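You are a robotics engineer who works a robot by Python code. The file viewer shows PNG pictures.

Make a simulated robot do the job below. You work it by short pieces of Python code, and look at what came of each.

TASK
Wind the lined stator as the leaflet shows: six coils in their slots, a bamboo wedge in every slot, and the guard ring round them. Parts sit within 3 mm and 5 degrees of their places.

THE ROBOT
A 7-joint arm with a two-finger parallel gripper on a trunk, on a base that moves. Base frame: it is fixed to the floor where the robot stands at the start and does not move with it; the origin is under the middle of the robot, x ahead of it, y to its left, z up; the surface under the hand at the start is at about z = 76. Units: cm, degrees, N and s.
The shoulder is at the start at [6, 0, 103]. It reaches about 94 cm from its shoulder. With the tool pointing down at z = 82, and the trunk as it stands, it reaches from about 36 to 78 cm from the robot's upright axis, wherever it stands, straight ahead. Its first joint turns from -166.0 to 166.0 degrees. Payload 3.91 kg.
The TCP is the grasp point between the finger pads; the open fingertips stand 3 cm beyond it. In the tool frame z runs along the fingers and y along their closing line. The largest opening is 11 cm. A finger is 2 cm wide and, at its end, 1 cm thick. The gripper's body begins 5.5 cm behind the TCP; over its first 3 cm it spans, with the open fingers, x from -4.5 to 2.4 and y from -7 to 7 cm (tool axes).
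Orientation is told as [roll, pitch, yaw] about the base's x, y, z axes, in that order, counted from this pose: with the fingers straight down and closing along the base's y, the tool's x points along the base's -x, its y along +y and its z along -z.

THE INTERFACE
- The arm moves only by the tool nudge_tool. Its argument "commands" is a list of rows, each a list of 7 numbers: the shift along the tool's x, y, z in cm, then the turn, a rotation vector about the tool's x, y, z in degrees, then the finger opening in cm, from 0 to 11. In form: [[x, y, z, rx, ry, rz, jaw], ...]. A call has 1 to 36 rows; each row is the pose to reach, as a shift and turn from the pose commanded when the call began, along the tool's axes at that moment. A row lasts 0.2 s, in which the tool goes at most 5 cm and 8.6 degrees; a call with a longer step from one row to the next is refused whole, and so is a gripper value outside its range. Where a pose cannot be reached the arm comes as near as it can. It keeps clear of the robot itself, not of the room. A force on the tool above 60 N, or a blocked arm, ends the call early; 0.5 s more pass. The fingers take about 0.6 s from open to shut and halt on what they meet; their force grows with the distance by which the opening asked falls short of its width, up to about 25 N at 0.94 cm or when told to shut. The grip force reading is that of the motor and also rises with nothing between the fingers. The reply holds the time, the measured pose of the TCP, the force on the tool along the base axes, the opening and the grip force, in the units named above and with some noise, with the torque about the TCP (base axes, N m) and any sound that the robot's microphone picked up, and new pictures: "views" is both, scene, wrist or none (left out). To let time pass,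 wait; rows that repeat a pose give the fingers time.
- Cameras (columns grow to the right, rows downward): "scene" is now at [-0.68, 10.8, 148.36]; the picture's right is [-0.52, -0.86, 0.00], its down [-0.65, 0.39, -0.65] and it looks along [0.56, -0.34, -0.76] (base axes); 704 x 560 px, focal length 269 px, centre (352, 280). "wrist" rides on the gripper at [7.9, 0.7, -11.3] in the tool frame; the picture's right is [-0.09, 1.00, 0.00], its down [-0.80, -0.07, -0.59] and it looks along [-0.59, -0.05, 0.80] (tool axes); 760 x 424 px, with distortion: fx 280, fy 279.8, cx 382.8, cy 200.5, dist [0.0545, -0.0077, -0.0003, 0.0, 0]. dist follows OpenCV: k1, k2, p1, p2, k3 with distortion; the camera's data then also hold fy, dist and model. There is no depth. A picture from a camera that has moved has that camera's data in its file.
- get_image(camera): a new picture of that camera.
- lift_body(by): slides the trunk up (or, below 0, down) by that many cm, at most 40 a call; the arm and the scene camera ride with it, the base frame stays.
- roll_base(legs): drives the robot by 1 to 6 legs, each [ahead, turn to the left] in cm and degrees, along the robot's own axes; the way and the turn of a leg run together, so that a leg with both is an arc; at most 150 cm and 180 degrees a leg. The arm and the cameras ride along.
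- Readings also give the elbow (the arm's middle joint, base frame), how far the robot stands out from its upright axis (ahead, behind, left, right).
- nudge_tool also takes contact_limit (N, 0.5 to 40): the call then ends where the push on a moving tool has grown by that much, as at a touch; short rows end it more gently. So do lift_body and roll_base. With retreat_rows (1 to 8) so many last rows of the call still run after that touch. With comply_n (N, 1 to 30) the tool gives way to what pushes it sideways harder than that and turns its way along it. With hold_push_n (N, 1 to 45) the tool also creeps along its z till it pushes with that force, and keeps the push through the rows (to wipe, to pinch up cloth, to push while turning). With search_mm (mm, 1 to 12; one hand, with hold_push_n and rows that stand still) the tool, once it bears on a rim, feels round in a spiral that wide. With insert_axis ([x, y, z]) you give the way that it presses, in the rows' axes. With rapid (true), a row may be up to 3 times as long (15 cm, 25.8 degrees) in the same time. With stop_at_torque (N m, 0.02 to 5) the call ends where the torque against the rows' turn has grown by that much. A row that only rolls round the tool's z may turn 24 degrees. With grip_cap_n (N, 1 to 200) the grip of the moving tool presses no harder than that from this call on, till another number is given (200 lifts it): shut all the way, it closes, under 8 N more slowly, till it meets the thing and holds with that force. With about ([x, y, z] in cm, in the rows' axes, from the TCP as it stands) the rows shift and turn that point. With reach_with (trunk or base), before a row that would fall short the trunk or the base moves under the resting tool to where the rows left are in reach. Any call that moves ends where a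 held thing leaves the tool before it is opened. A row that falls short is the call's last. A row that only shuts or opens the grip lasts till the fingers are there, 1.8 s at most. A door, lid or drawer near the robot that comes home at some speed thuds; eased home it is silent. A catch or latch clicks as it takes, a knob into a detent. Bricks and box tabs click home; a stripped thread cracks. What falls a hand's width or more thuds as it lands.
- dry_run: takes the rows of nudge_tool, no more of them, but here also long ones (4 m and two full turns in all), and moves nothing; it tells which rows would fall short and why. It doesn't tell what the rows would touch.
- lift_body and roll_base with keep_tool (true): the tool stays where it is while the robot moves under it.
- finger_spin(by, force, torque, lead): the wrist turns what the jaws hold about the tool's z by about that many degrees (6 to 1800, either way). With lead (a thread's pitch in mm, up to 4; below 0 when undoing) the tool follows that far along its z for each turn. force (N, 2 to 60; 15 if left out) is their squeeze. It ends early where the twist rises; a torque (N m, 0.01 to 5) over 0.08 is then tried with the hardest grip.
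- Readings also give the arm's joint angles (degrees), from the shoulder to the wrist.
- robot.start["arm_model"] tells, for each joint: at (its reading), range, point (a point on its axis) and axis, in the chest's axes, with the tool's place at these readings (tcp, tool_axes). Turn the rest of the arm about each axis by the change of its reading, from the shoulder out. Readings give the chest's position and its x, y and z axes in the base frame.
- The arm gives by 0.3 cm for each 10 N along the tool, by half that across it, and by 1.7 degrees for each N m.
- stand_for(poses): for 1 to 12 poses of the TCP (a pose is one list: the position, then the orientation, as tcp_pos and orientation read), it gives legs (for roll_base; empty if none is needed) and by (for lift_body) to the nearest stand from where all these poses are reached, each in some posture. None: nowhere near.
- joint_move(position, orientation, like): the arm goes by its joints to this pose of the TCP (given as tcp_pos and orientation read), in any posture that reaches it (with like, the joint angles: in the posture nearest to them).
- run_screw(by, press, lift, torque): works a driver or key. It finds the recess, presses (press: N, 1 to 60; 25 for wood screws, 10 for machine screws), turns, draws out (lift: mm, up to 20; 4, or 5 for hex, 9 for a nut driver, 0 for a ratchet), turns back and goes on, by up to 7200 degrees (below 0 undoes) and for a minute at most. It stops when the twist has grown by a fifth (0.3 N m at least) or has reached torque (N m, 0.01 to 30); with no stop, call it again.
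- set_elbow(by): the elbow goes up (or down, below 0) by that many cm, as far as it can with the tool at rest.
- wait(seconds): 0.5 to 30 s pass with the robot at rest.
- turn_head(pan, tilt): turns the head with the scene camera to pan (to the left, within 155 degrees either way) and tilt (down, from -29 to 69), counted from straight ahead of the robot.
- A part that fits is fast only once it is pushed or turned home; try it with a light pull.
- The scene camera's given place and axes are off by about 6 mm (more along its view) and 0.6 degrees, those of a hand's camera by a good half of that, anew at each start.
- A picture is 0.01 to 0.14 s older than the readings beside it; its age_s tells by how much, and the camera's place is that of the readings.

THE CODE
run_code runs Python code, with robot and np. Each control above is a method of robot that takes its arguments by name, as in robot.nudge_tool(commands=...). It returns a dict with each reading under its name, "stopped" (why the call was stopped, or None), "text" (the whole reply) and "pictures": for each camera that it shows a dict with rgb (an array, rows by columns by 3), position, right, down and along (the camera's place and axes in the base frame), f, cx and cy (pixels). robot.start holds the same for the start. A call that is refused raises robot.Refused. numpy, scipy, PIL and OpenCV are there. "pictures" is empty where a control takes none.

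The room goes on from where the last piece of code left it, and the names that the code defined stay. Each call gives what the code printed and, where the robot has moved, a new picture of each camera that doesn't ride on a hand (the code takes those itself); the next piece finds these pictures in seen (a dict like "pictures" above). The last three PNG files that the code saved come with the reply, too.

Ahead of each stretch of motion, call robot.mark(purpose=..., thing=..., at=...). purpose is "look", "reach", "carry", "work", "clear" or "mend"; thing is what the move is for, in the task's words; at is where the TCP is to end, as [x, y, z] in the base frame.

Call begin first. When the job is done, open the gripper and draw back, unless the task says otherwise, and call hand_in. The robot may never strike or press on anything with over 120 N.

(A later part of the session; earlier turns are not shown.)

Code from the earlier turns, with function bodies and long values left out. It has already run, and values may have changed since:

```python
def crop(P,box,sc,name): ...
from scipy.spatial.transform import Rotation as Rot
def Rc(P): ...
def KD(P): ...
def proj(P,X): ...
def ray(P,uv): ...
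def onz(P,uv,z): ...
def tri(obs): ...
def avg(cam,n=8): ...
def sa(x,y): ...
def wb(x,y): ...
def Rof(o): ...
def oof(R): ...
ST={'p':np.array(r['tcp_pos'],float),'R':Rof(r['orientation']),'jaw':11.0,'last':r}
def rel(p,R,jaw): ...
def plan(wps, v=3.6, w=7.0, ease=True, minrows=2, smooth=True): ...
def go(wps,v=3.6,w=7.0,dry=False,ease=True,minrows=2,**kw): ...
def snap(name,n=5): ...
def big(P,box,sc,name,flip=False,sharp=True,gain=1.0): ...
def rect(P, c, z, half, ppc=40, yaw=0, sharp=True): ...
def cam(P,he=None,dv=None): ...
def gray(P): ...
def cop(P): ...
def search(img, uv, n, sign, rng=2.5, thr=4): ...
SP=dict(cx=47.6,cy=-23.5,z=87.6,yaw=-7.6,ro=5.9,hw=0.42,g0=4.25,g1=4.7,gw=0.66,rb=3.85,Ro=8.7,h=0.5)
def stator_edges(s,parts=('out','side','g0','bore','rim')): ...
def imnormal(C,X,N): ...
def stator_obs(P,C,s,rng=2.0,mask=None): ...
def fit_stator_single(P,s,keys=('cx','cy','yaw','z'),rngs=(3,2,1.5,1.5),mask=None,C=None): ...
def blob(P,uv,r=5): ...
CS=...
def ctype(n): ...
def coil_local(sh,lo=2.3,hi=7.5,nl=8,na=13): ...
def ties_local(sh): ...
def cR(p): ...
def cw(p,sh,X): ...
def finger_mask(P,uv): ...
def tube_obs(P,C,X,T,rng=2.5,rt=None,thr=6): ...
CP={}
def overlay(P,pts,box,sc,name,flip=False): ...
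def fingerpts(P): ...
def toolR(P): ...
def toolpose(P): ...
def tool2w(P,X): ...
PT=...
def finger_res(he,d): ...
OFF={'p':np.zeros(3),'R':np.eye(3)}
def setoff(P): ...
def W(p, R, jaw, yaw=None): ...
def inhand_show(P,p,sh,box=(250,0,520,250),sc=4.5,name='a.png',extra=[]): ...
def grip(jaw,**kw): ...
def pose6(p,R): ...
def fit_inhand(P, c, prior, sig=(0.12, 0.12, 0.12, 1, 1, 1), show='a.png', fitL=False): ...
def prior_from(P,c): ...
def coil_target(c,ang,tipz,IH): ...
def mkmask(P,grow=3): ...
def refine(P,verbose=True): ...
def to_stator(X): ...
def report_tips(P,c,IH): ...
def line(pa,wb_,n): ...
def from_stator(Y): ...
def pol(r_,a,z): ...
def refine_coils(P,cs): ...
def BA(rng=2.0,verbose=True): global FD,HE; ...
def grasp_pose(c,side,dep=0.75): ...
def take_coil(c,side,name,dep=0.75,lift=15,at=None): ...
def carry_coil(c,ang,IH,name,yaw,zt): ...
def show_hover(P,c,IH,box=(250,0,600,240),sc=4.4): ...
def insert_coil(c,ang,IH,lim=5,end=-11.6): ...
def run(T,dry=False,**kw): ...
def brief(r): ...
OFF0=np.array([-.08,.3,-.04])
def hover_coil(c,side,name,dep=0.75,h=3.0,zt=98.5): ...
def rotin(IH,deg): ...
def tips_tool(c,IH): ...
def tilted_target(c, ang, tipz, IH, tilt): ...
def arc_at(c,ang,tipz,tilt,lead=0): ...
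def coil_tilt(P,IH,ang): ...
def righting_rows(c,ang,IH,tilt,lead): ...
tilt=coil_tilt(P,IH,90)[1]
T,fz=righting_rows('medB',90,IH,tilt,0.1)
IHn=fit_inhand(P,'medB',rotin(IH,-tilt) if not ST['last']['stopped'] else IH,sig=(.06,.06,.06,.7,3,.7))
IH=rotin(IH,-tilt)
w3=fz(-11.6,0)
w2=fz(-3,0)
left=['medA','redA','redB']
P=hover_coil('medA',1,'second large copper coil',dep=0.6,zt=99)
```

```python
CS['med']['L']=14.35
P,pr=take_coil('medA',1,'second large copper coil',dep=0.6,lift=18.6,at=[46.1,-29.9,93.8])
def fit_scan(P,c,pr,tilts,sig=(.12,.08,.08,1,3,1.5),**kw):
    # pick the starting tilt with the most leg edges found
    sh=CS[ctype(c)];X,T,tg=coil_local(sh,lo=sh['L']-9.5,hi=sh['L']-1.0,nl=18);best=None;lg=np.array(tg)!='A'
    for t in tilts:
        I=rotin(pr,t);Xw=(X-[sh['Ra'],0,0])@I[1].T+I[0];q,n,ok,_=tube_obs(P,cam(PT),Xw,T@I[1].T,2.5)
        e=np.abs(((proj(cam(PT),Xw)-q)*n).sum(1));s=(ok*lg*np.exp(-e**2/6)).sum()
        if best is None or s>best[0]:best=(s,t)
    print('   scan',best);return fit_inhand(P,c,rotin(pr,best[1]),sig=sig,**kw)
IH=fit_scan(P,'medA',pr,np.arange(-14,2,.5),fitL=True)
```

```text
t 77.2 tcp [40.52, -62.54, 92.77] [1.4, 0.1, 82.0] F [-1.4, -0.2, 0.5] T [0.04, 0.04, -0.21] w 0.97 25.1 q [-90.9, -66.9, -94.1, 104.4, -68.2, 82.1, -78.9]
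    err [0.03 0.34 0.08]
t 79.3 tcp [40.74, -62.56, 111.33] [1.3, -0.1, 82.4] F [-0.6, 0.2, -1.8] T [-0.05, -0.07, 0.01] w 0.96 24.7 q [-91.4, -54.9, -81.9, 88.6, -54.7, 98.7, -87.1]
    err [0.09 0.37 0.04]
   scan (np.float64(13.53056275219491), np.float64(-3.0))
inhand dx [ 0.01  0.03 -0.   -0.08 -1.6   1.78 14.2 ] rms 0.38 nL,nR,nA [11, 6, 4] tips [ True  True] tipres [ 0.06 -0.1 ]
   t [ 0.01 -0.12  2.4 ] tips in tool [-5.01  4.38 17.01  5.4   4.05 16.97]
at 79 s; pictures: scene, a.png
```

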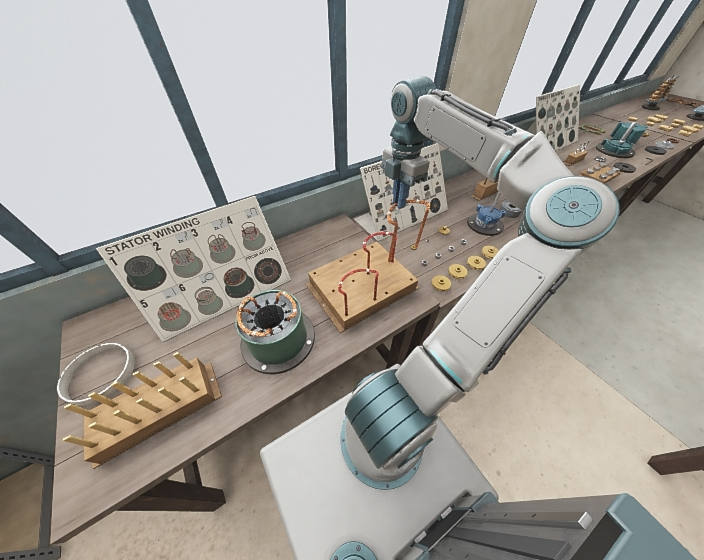

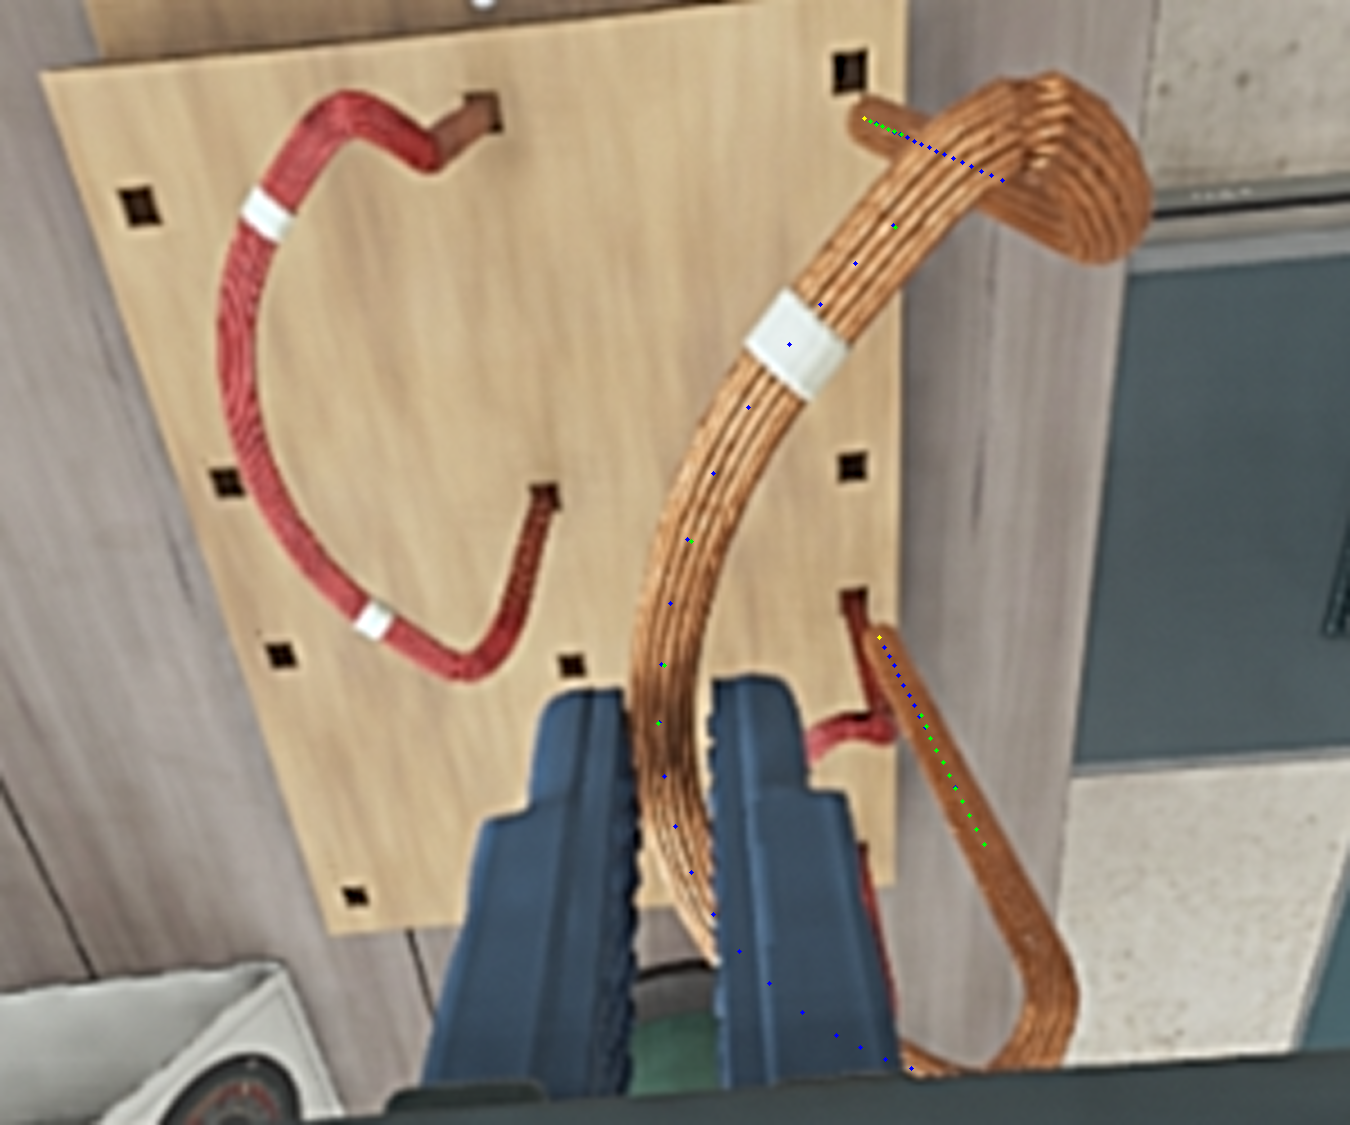

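```python
def carry_tilted(c,ang,IH,name,yaw,zt,extra=-6,tilt=-6,h=1.0):
    OFF['p']=OFF0.copy();OFF['R']=np.eye(3);Ip=rotin(IH,extra)
    tp,tR=tilted_target(c,ang,h,Ip,tilt);robot.mark(purpose='carry',thing=name,at=coil_target(c,ang,-11.0,IH)[0].tolist())
    w=W(tp,tR,0,yaw=yaw);p0=ST['p'].copy();o0=ST['o'].copy();wps=[]
    if p0[2]<zt-0.5: wps.append(([*(p0[:2]+0.05*(w[0][:2]-p0[:2])),zt],o0+0.03*(w[1]-o0),0))
    wps+=[([*w[0][:2],zt-0.2],w[1],0),w]
    go(wps);P=snap('c'+c,6);refine(P);I=fit_scan(P,c,Ip,np.arange(-7,7,.5),sig=(.06,.06,.06,.7,3,.7));report_tips(P,c,I);setoff(P);return P,I
CS['med']['L']=14.25
P,IH=carry_tilted('medA',-90,IH,'second large copper coil',-7,111.2)
```

```text
t 83.1 tcp [46.64, -28.38, 106.38] [4.5, 0.3, -9.2] F [0.0, 0.5, -1.6] T [-0.06, 0.02, 0.02] w 0.92 24.9 q [-111.5, -19.7, -95.3, 115.0, -17.1, 63.1, 23.0]
    err [ 0.22  0.36 -0.02]
   refine dv [-0.08 -0.13 -0.02 -0.02  0.01 -0.04] n 84 rms 0.17
   scan (np.float64(16.404965706748605), np.float64(-1.5))
inhand dx [-0.04  0.03 -0.01 -0.56 -0.57  0.13 14.25] rms 0.67 nL,nR,nA [11, 9, 2] tips [ True  True] tipres [ 0.04 -0.1 ]
   t [-0.03 -0.09  2.39] tips in tool [-4.96  2.3  17.57  5.45  1.98 17.43]
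   tip slot -15.0 r 5.55 tang -0.42 z 0.90
   tip slot -165.0 r 5.51 tang 0.50 z 1.03
   coil rpy [ -0.75  -8.08 -97.15]
   off [0.14 0.31 0.05] [0.01 0.17 0.32]
at 83 s; pictures: scene, a.png
```

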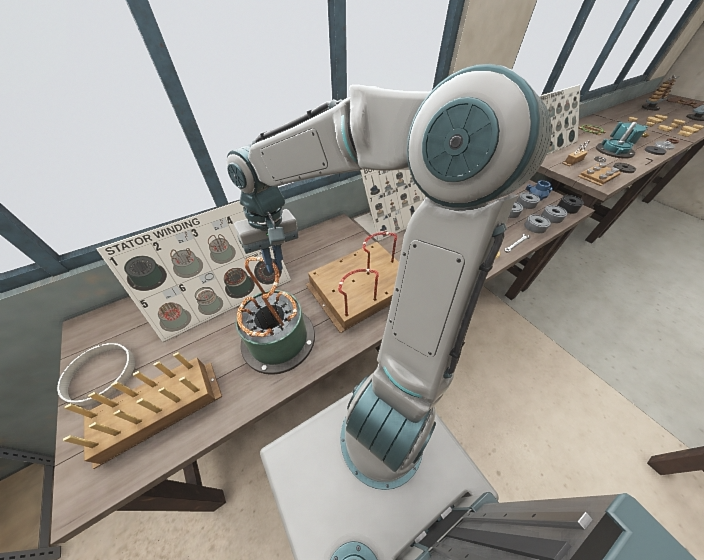

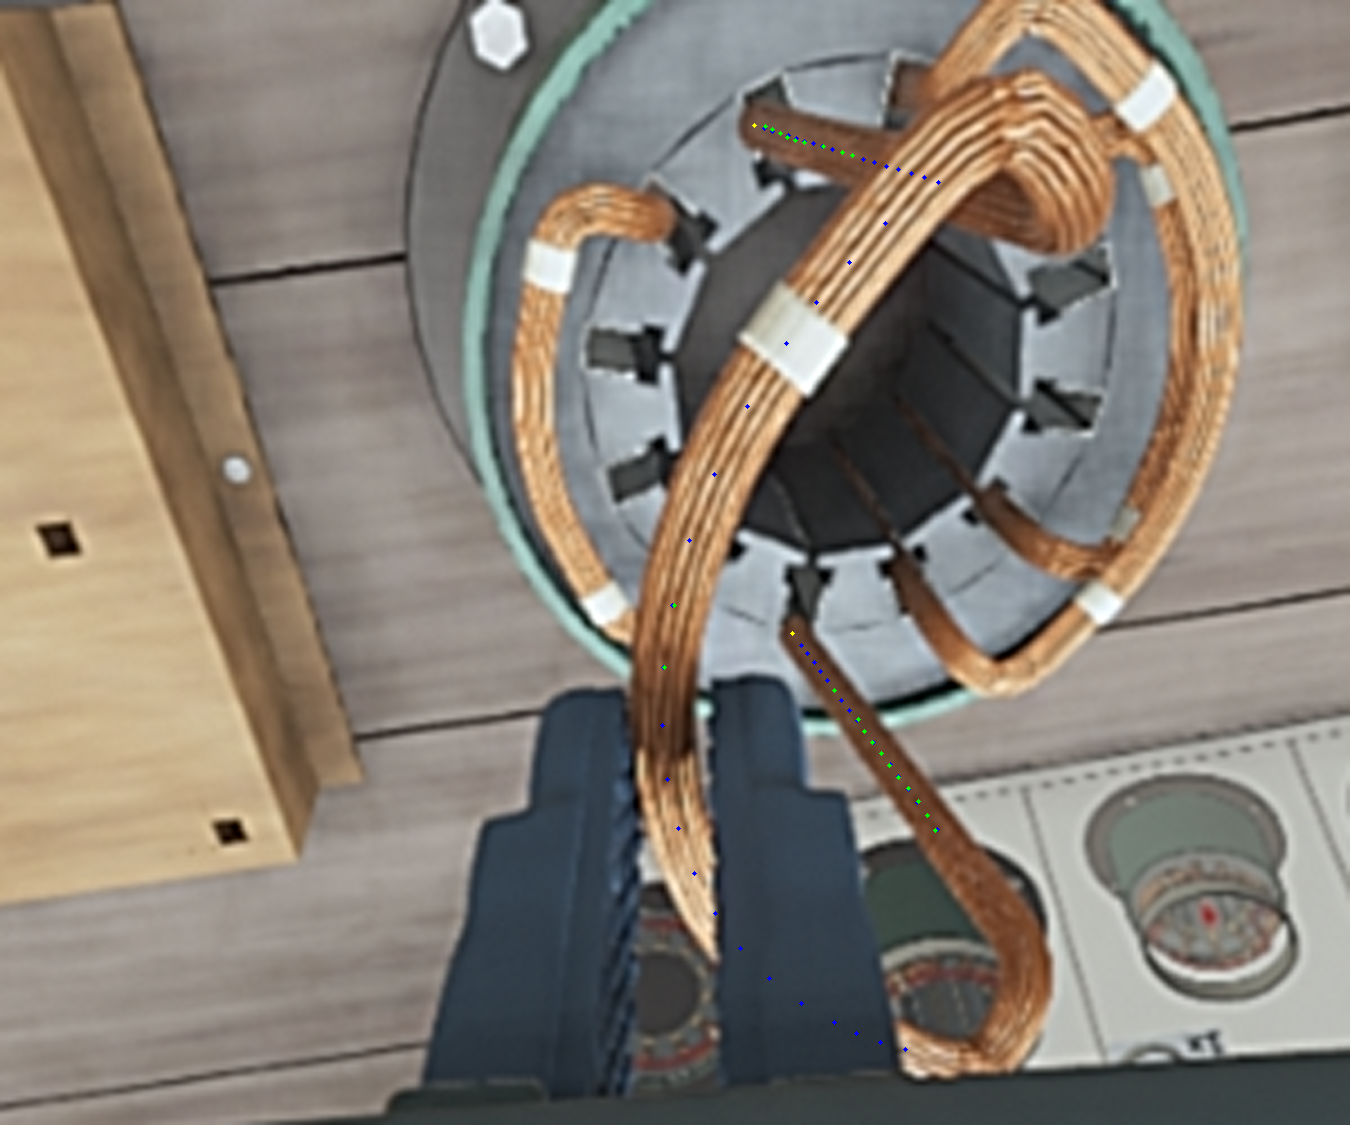

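```python
def dip_coil(c,ang,IH,P,lead=0.15):
    tilt=coil_tilt(P,IH,ang)[1]
    Rt=tilted_target(c,ang,0,IH,tilt)[1]
    f=lambda z,t,l=0:W(arc_at(c,ang,z,t,l)-Rt@IH[0],Rt,0)
    a0,a,b,d,e=f(0.55,tilt,lead),f(0.2,tilt,lead),f(-0.75,tilt,lead*0.8),f(-1.2,tilt*0.4),f(-2.2,0)
    T=np.r_[line(None,a0,2),line(a0,a,1),line(a,b,3),line(b,d,3),line(d,e,3)]
    r=run(T,contact_limit=4)
    Q=snap('d'+c,5);refine(Q);I=rotin(IH,-tilt);report_tips(Q,c,I);show_hover(Q,c,I,box=(200,0,600,250),sc=3.9);return Q,I,f
P,IH,fz=dip_coil('medA',-90,IH,P)
```

```text
t 85.9 tcp [46.03, -30.04, 102.73] [4.7, -0.5, -9.6] F [0.2, 0.2, -1.7] T [0.06, 0.05, 0.04] w 0.91 25.4 q [-112.5, -21.6, -99.1, 119.8, -20.3, 56.8, 23.7]
    err [0.1  0.23 0.13]
   refine dv [ 0.   -0.02 -0.01 -0.01 -0.    0.07] n 63 rms 0.15
   tip slot -15.0 r 5.25 tang -0.00 z -2.26
   tip slot -165.0 r 5.51 tang -0.09 z -2.24
   coil rpy [ -0.11   0.08 -97.76]
at 86 s; pictures: scene, a.png
```

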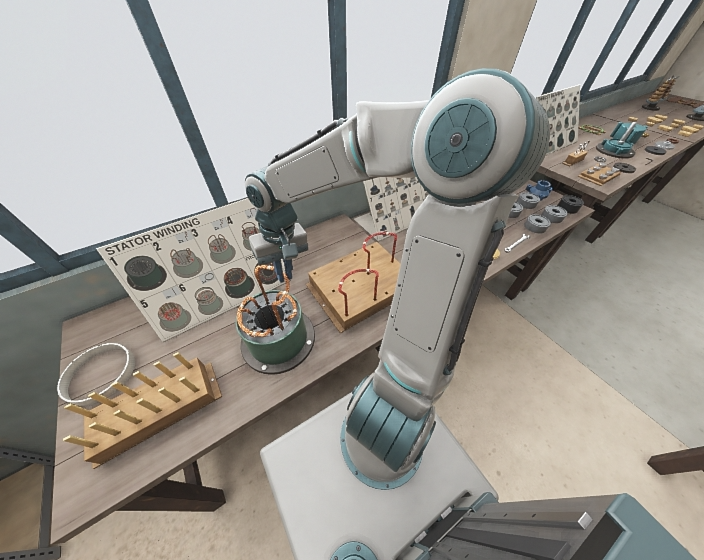

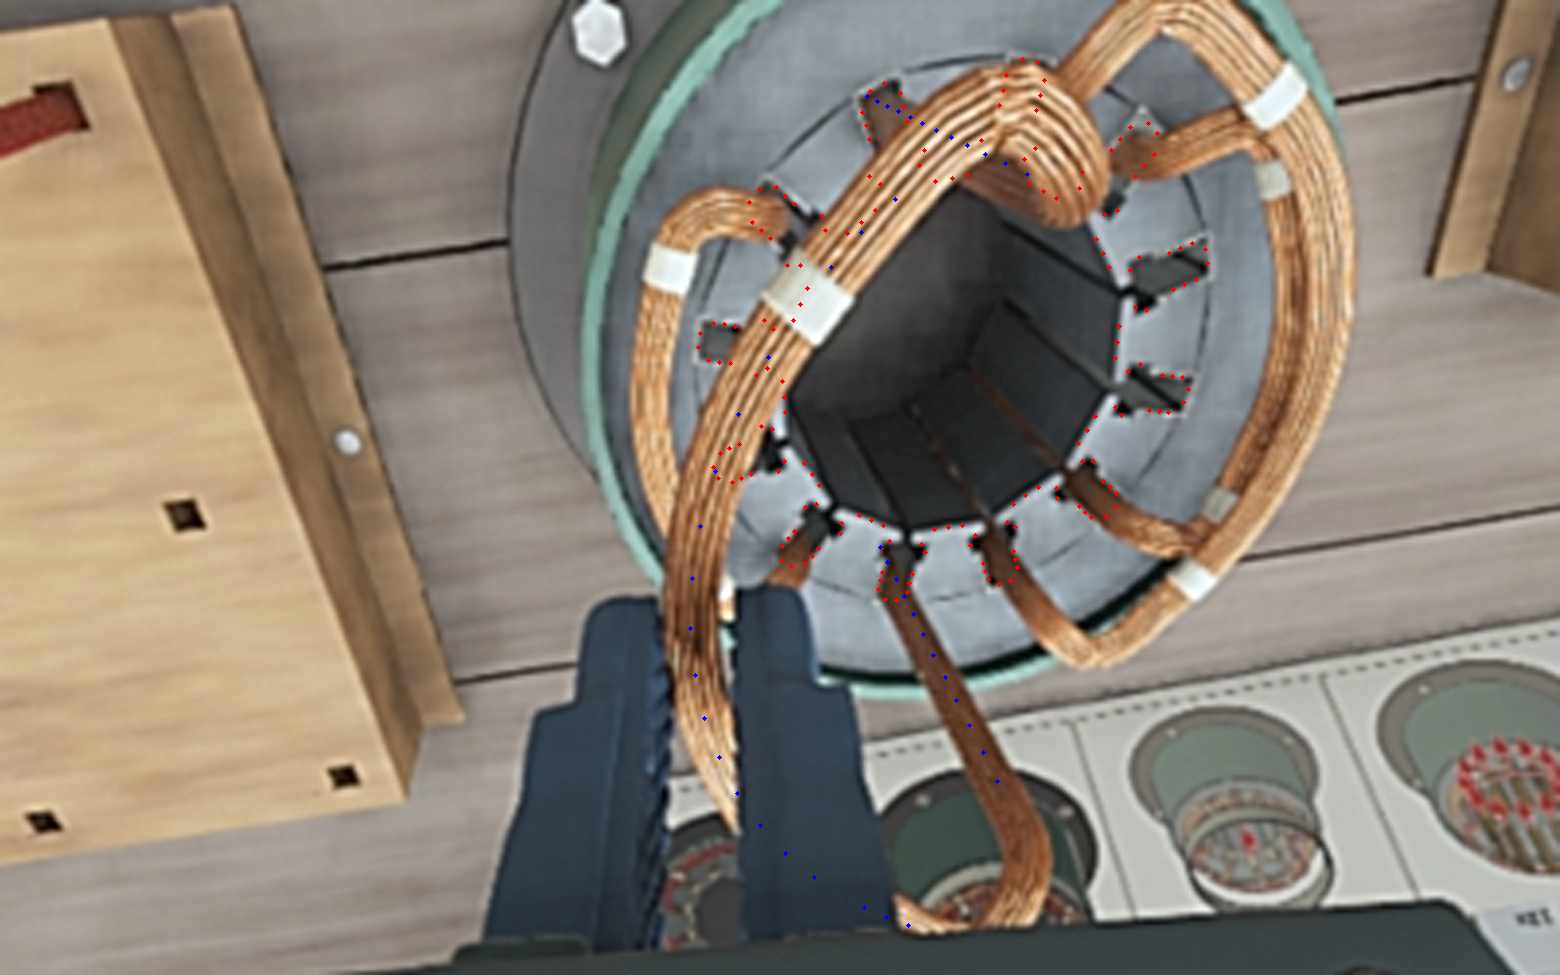

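```python
def seat_coil(c,IH,fz,P):
    setoff(P);OFF['p']=0.5*OFF['p']+0.5*OFF0;OFF['R']=Rot.from_rotvec(0.5*Rot.from_matrix(OFF['R']).as_rotvec()).as_matrix()
    w3=fz(-11.6,0);w2=fz(-3.2,0)
    run(np.r_[line(None,w2,2),line(w2,w3,17)],contact_limit=6)
    Q=snap('i'+c,5);refine(Q);report_tips(Q,c,IH);big(Q,(130,0,630,250),3.1,'a.png');return Q
P=seat_coil('medA',IH,fz,P)
```

```text
off [ 0.03  0.34 -0.  ] [0.11 0.27 0.19]
t 90.5 tcp [46.25, -29.96, 93.68] [4.5, -0.6, -9.6] F [0.5, -0.7, -0.9] T [-0.06, 0.02, 0.02] w 0.91 25.2 q [-125.9, -29.2, -113.7, 126.0, -32.4, 44.8, 33.0]
    ["stopped in row 19: the force on the tool changed by as much as was asked; the commanded pose now lies on the row's line, as far along as the tool got"]
   refine dv [ 0.09  0.02  0.01 -0.03 -0.01  0.03] n 99 rms 0.25
   tip slot -15.0 r 5.48 tang -0.01 z -11.22
   tip slot -165.0 r 5.31 tang 0.01 z -11.23
   coil rpy [  0.06  -0.17 -97.85]
at 91 s; pictures: scene, a.png
```

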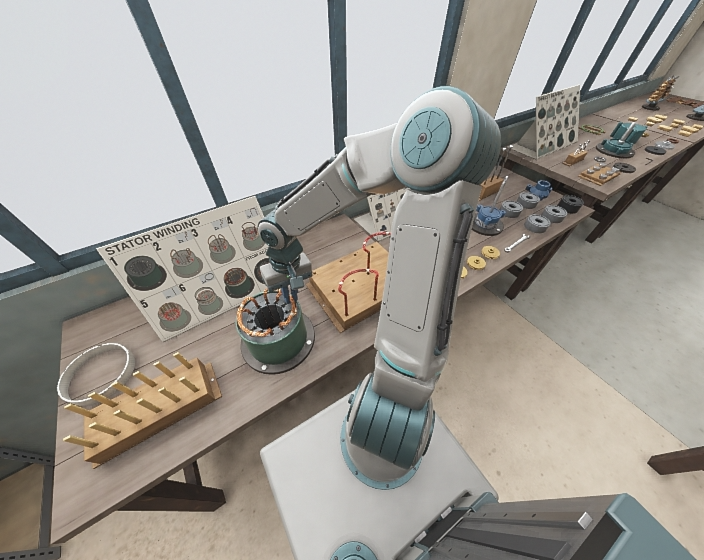

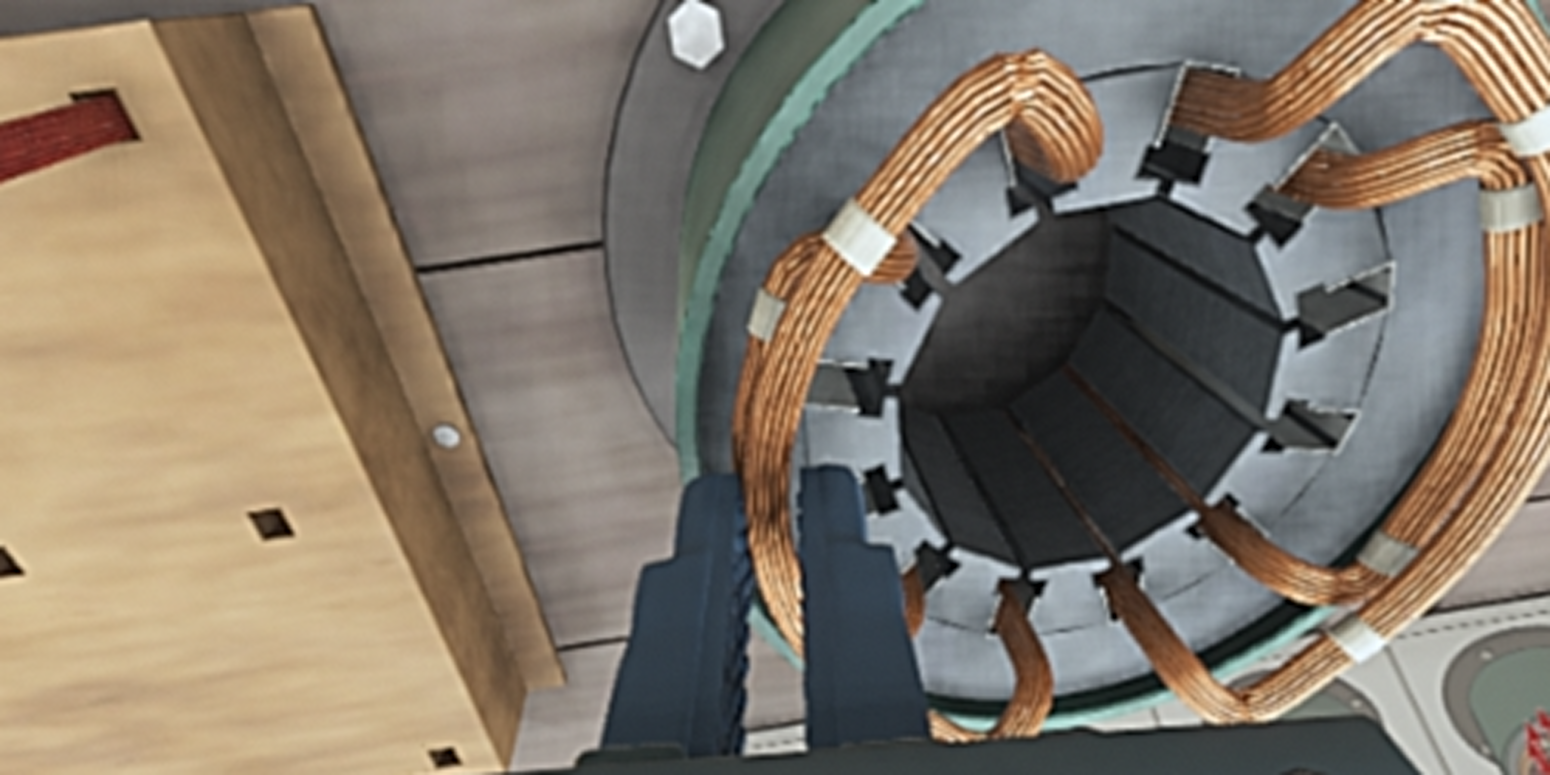

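```python
robot.mark(purpose='clear',thing='second large copper coil',at=(ST['p']+[0,0,5]).tolist())
grip(2.2)
OFF0=np.array([-.02,.32,.04])
left=['redA','redB']
P=hover_coil('redB',1,'first red coil',dep=0.7,zt=99);refine_coils(P,left);setoff(P)
inhand_show(P,CP['redB'],CS['red'],box=(150,0,600,260),sc=3.3,extra=[(fingerpts(P),(255,0,0))])
```

```text
t 91.1 tcp [46.26, -29.96, 93.68] [4.5, -0.6, -9.6] F [0.1, 0.8, -0.2] T [-0.03, 0.02, 0.0] w 2.22 0.1 q [-126.0, -29.2, -113.8, 126.0, -32.4, 44.7, 33.0]
    ['mean force: [0.09, -0.26, -0.33]']
    err [0.16 0.33 0.06]
t 95.2 tcp [50.39, -63.96, 97.18] [2.0, -0.4, 82.5] F [-0.3, 0.6, 0.0] T [-0.01, -0.02, 0.0] w 2.54 0.0 q [-108.0, -61.0, -103.1, 83.1, -58.8, 84.0, -86.5]
    err [0.28 0.21 0.08]
   refine dv [ 0.04  0.04 -0.02  0.01  0.01  0.03] n 33 rms 0.28
   off [0.15 0.34 0.2 ] [0.1  0.2  0.14]
at 95 s; pictures: scene, a.png
```

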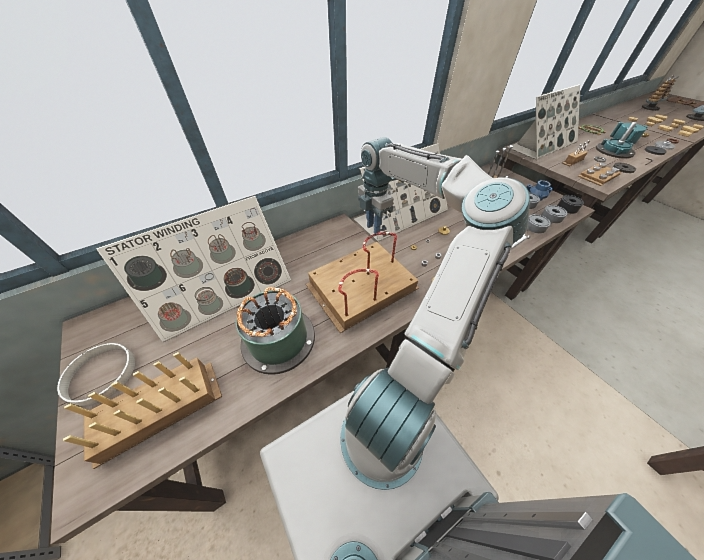

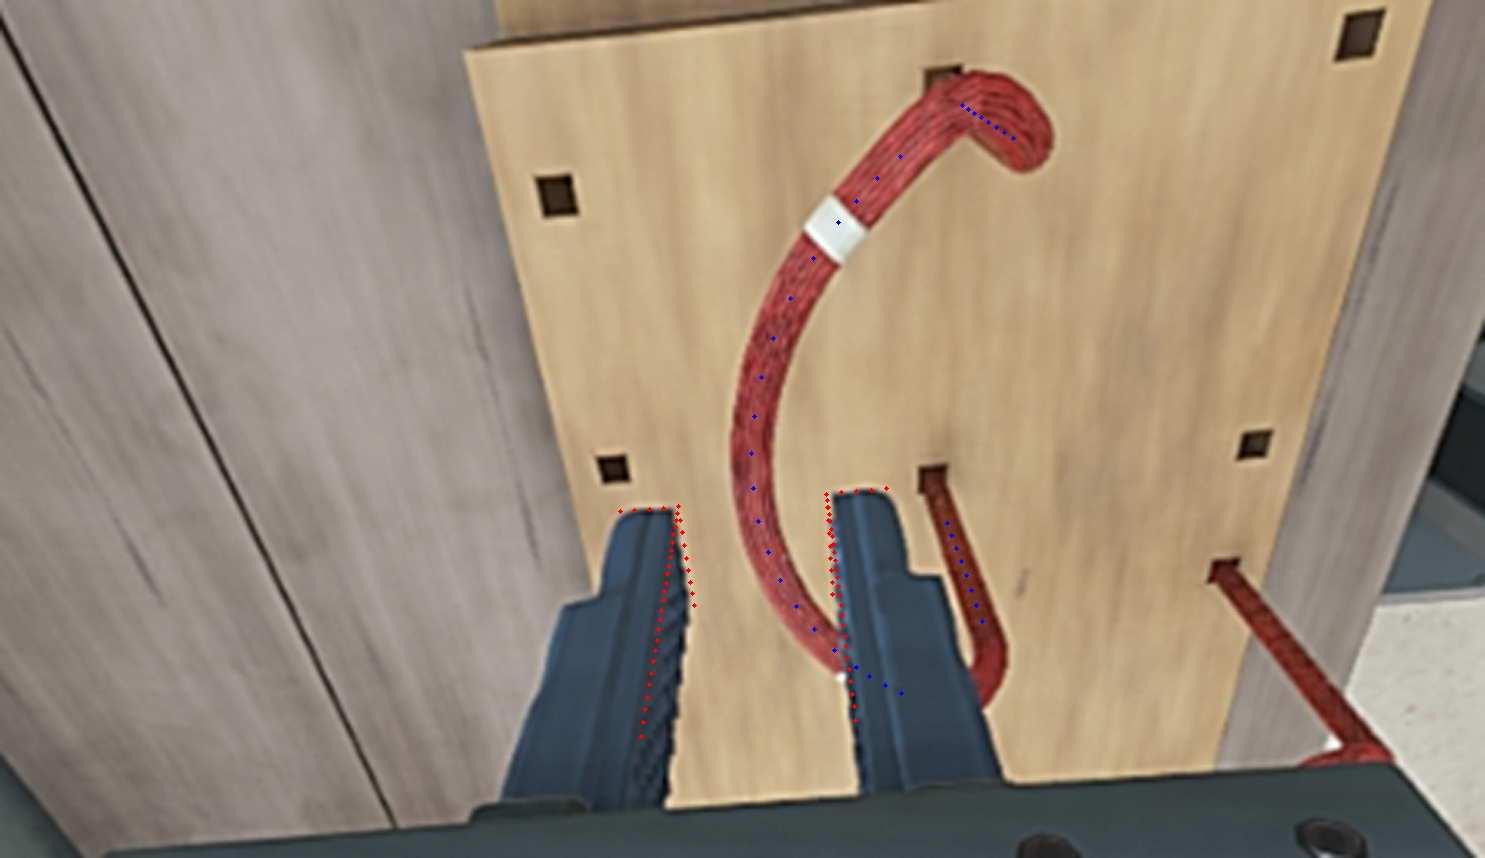

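```python
CS['red']['L']=15.45
P,pr=take_coil('redB',1,'first red coil',dep=0.7,lift=18.4,at=[53.5,-23.9,94.9])
IH=fit_scan(P,'redB',pr,np.arange(-14,2,.5),fitL=True)
```

```text
t 97.0 tcp [50.11, -63.84, 94.21] [1.5, -0.1, 82.3] F [-0.3, -0.4, -0.4] T [-0.03, 0.01, -0.06] w 0.91 24.6 q [-107.5, -62.7, -104.6, 85.9, -60.9, 80.6, -85.0]
    err [0.17 0.34 0.27]
t 99.3 tcp [50.19, -63.78, 112.4] [1.5, -0.1, 82.4] F [0.7, 0.0, -1.2] T [0.03, -0.04, 0.0] w 0.91 25.3 q [-111.0, -52.2, -97.3, 67.7, -52.4, 99.5, -93.1]
    err [0.07 0.46 0.06]
   scan (np.float64(26.9321286079), np.float64(-2.0))
inhand dx [-0.01  0.05 -0.01 -0.29 -0.76  0.87 15.43] rms 0.25 nL,nR,nA [18, 11, 8] tips [ True  True] tipres [ 0.02 -0.04]
   t [-0.01 -0.1   2.29] tips in tool [-5.06  4.42 17.98  5.35  4.26 17.92]
at 99 s; pictures: scene, a.png
```

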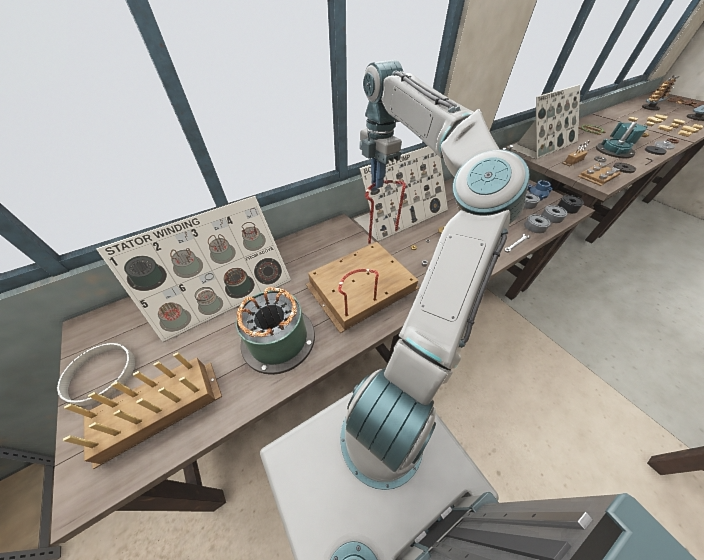

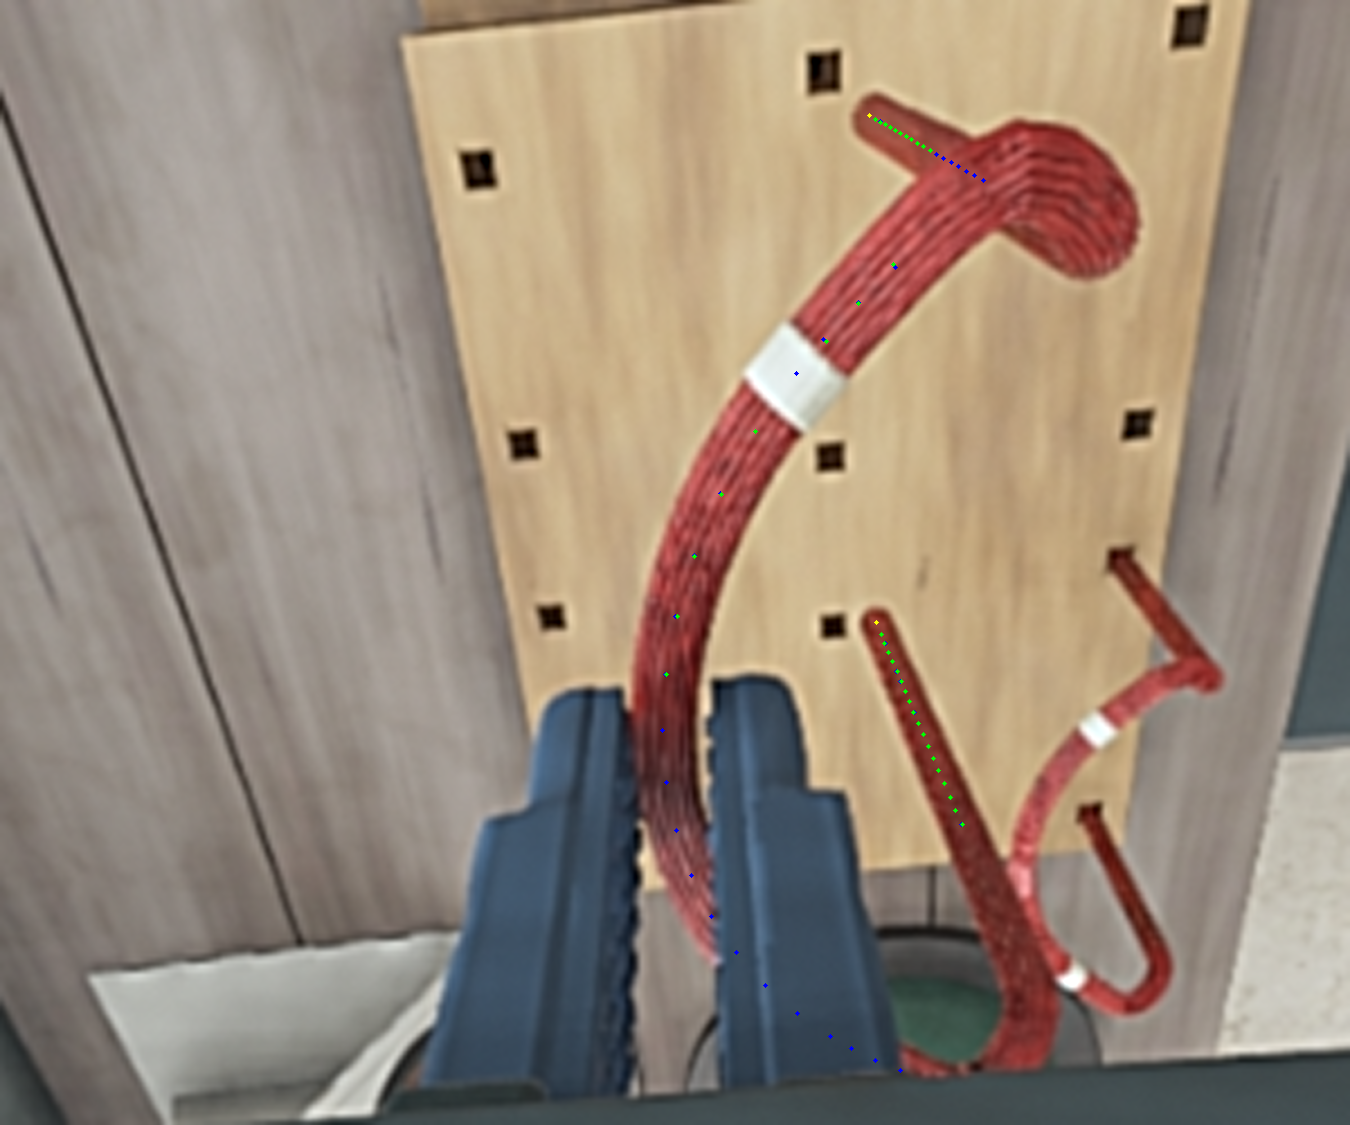

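```python
OFF0=np.array([0.02,.34,.06])
P,IH=carry_tilted('redB',0,IH,'first red coil',82,112.5,extra=-4,tilt=-4,h=1.1)
```

```text
t 102.7 tcp [52.65, -23.85, 107.46] [3.1, -0.4, 81.7] F [-0.5, 0.1, -1.4] T [0.03, -0.03, 0.02] w 0.9 25.0 q [-134.1, -38.9, -95.4, 101.4, -37.4, 79.6, -44.6]
    err [0.16 0.28 0.16]
   refine dv [-0.03 -0.02  0.01  0.    0.01  0.04] n 75 rms 0.22
   scan (np.float64(24.932891853514572), np.float64(3.0))
inhand dx [-0.    0.   -0.01 -0.02 -0.02  0.05 15.42] rms 0.30 nL,nR,nA [15, 10, 4] tips [ True  True] tipres [ 0.16 -0.18]
   t [-0.01 -0.09  2.28] tips in tool [-5.06  4.15 18.04  5.35  3.98 17.98]
   tip slot 75.0 r 5.28 tang 0.98 z 1.38
   tip slot -75.0 r 5.17 tang -0.87 z 1.36
   coil rpy [ 0.13 -0.78 -7.2 ]
   off [-0.03  0.4   0.06] [0.18 0.22 0.38]
at 103 s; pictures: scene, a.png
```

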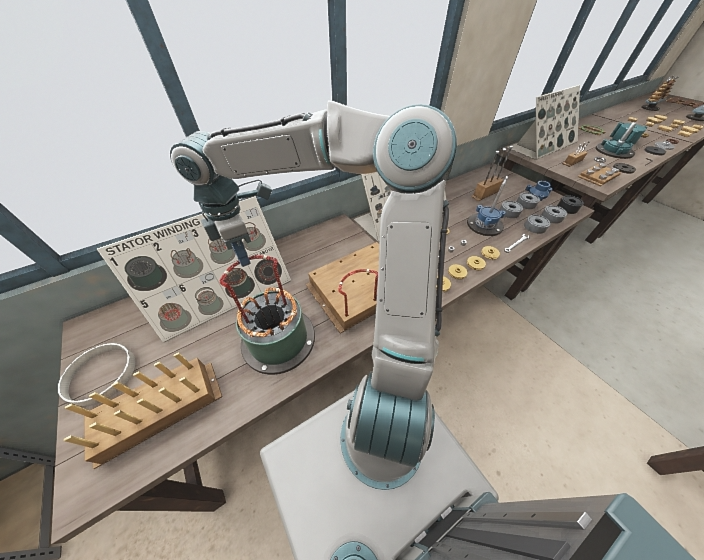

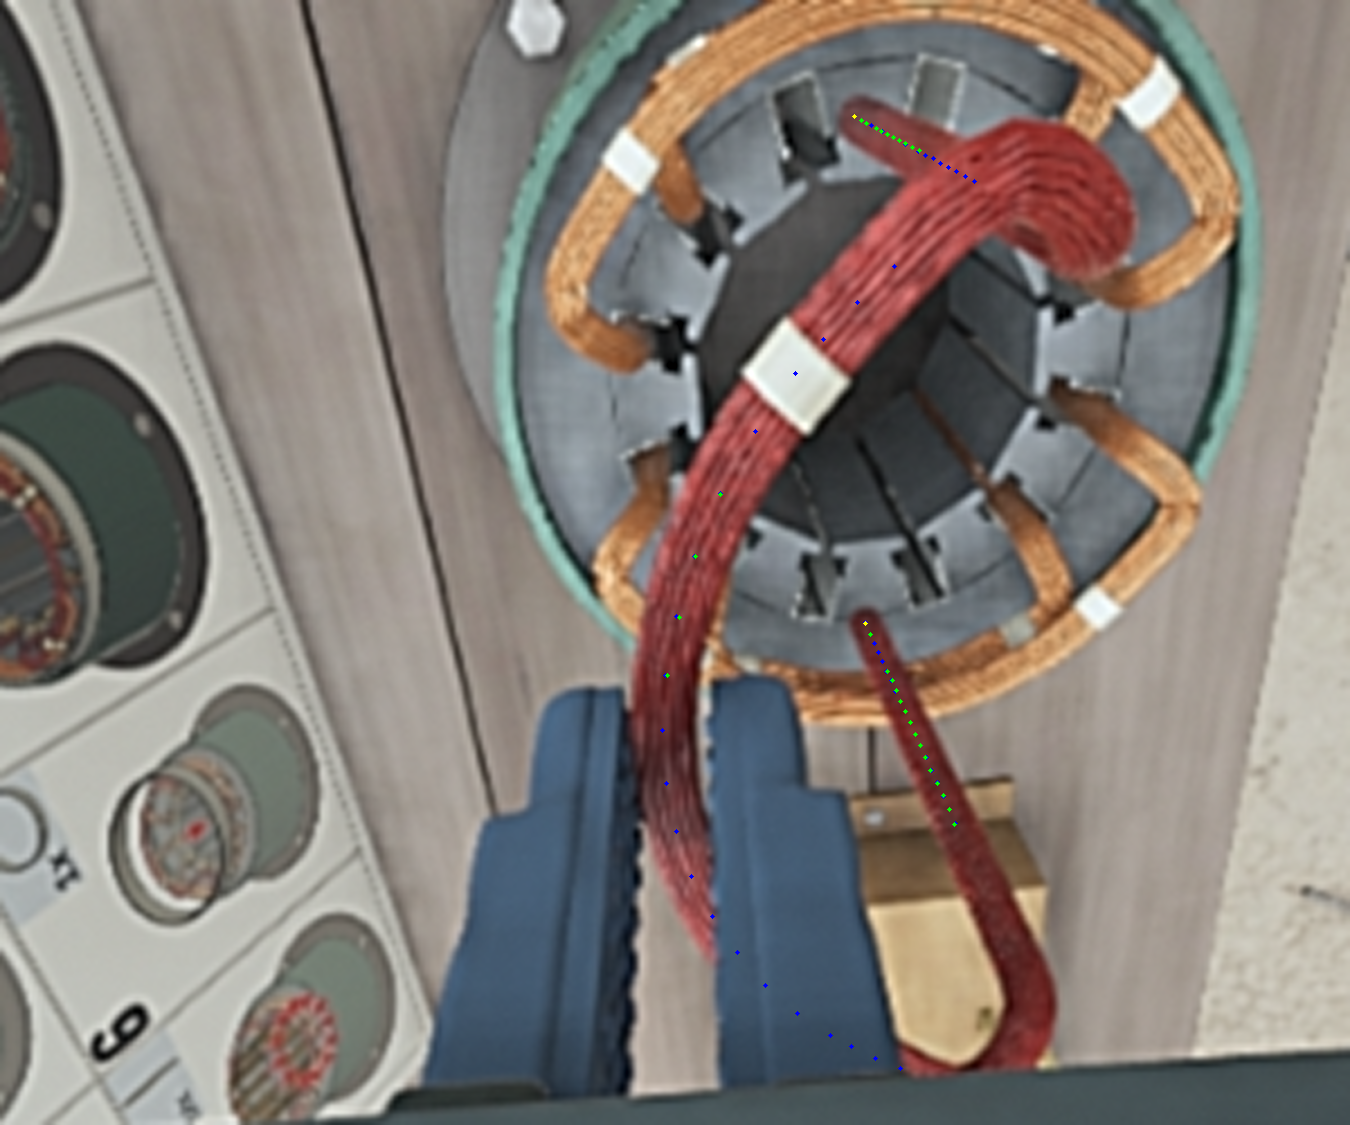

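```python
def dip_coil(c,ang,IH,P,lead=0.15):
    tilt=coil_tilt(P,IH,ang)[1]
    Rt=tilted_target(c,ang,0,IH,tilt)[1]
    f=lambda z,t,l=0:W(arc_at(c,ang,z,t,l)-Rt@IH[0],Rt,0)
    a0,a,b,d,e=f(0.7,tilt,lead),f(0.2,tilt,lead),f(-0.75,tilt,lead*0.8),f(-1.2,tilt*0.4),f(-2.2,0)
    T=np.r_[line(None,a0,3),line(a0,a,2),line(a,b,3),line(b,d,2 if abs(tilt)<4 else 3),line(d,e,2 if abs(tilt)<4 else 3)]
    r=run(T,contact_limit=4)
    Q=snap('d'+c,5);refine(Q);I=rotin(IH,-tilt);report_tips(Q,c,I);show_hover(Q,c,I,box=(200,0,600,250),sc=3.9);return Q,I,f
P,IH,fz=dip_coil('redB',0,IH,P,lead=0.05)
```

```text
t 105.6 tcp [53.68, -24.05, 103.7] [3.0, 0.2, 81.2] F [-0.2, 0.4, -1.4] T [0.07, 0.06, 0.01] w 0.9 25.1 q [-137.1, -41.6, -99.5, 102.8, -40.7, 76.3, -42.7]
    err [0.04 0.29 0.04]
   refine dv [-0.09  0.07  0.02  0.01  0.01  0.02] n 55 rms 0.25
   tip slot 75.0 r 5.26 tang 0.07 z -2.22
   tip slot -75.0 r 5.47 tang -0.13 z -2.14
   coil rpy [-0.44  0.05 -7.68]
at 106 s; pictures: scene, a.png
```

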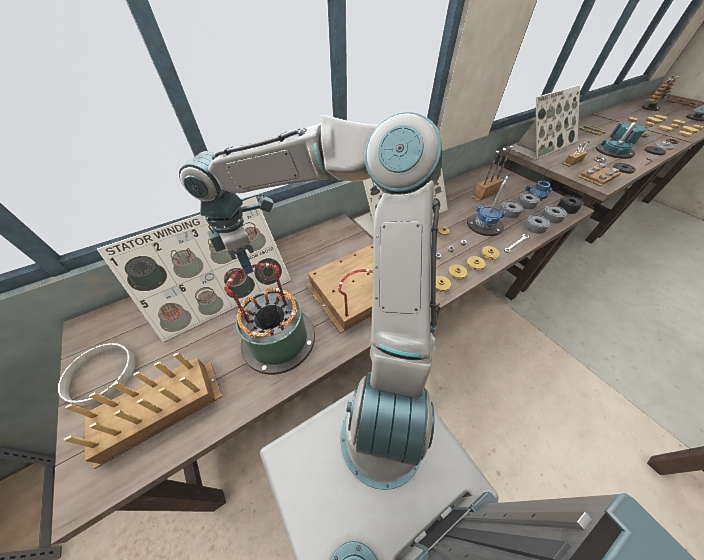

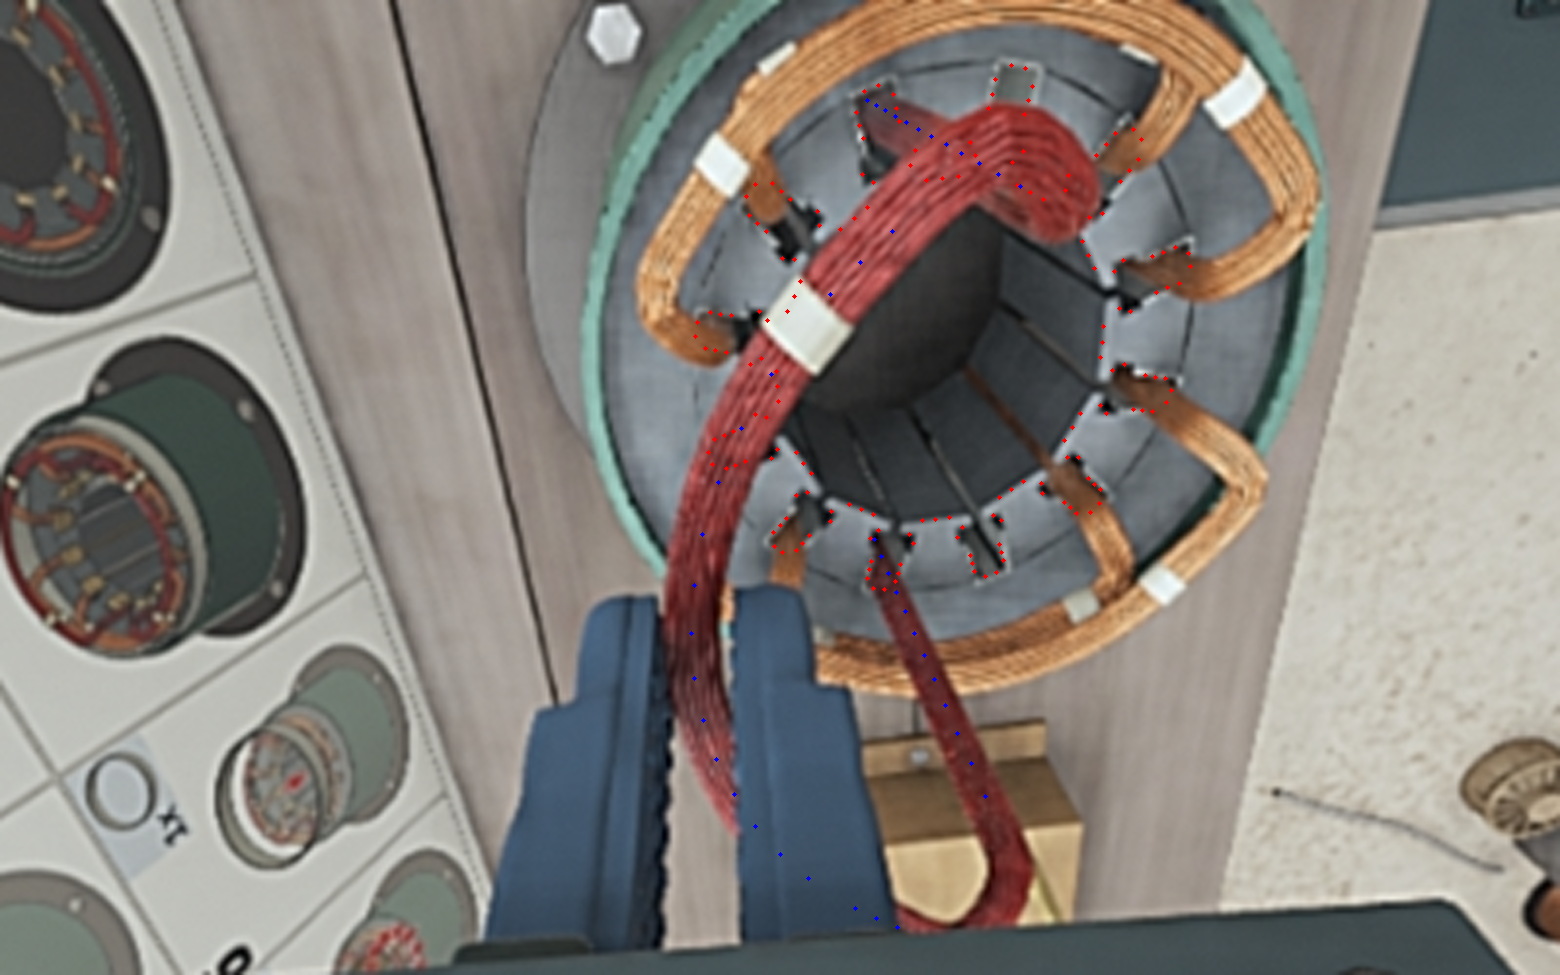

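```python
P=seat_coil('redB',IH,fz,P)
```

```text
off [-0.12  0.44  0.08] [-0.24  0.33  0.33]
t 110.1 tcp [53.76, -24.01, 94.89] [3.1, -0.4, 81.4] F [-0.8, 0.6, -1.5] T [0.01, -0.03, 0.02] w 0.91 25.0 q [-140.4, -47.6, -106.6, 109.1, -48.2, 66.7, -38.1]
    ["stopped in row 19: the force on the tool changed by as much as was asked; the commanded pose now lies on the row's line, as far along as the tool got"]
   refine dv [ 0.    0.06 -0.09  0.01 -0.01  0.03] n 85 rms 0.34
   tip slot 75.0 r 5.52 tang 0.12 z -11.01
   tip slot -75.0 r 5.22 tang -0.03 z -11.04
   coil rpy [ 0.2   0.01 -7.56]
at 110 s; pictures: scene, a.png
```

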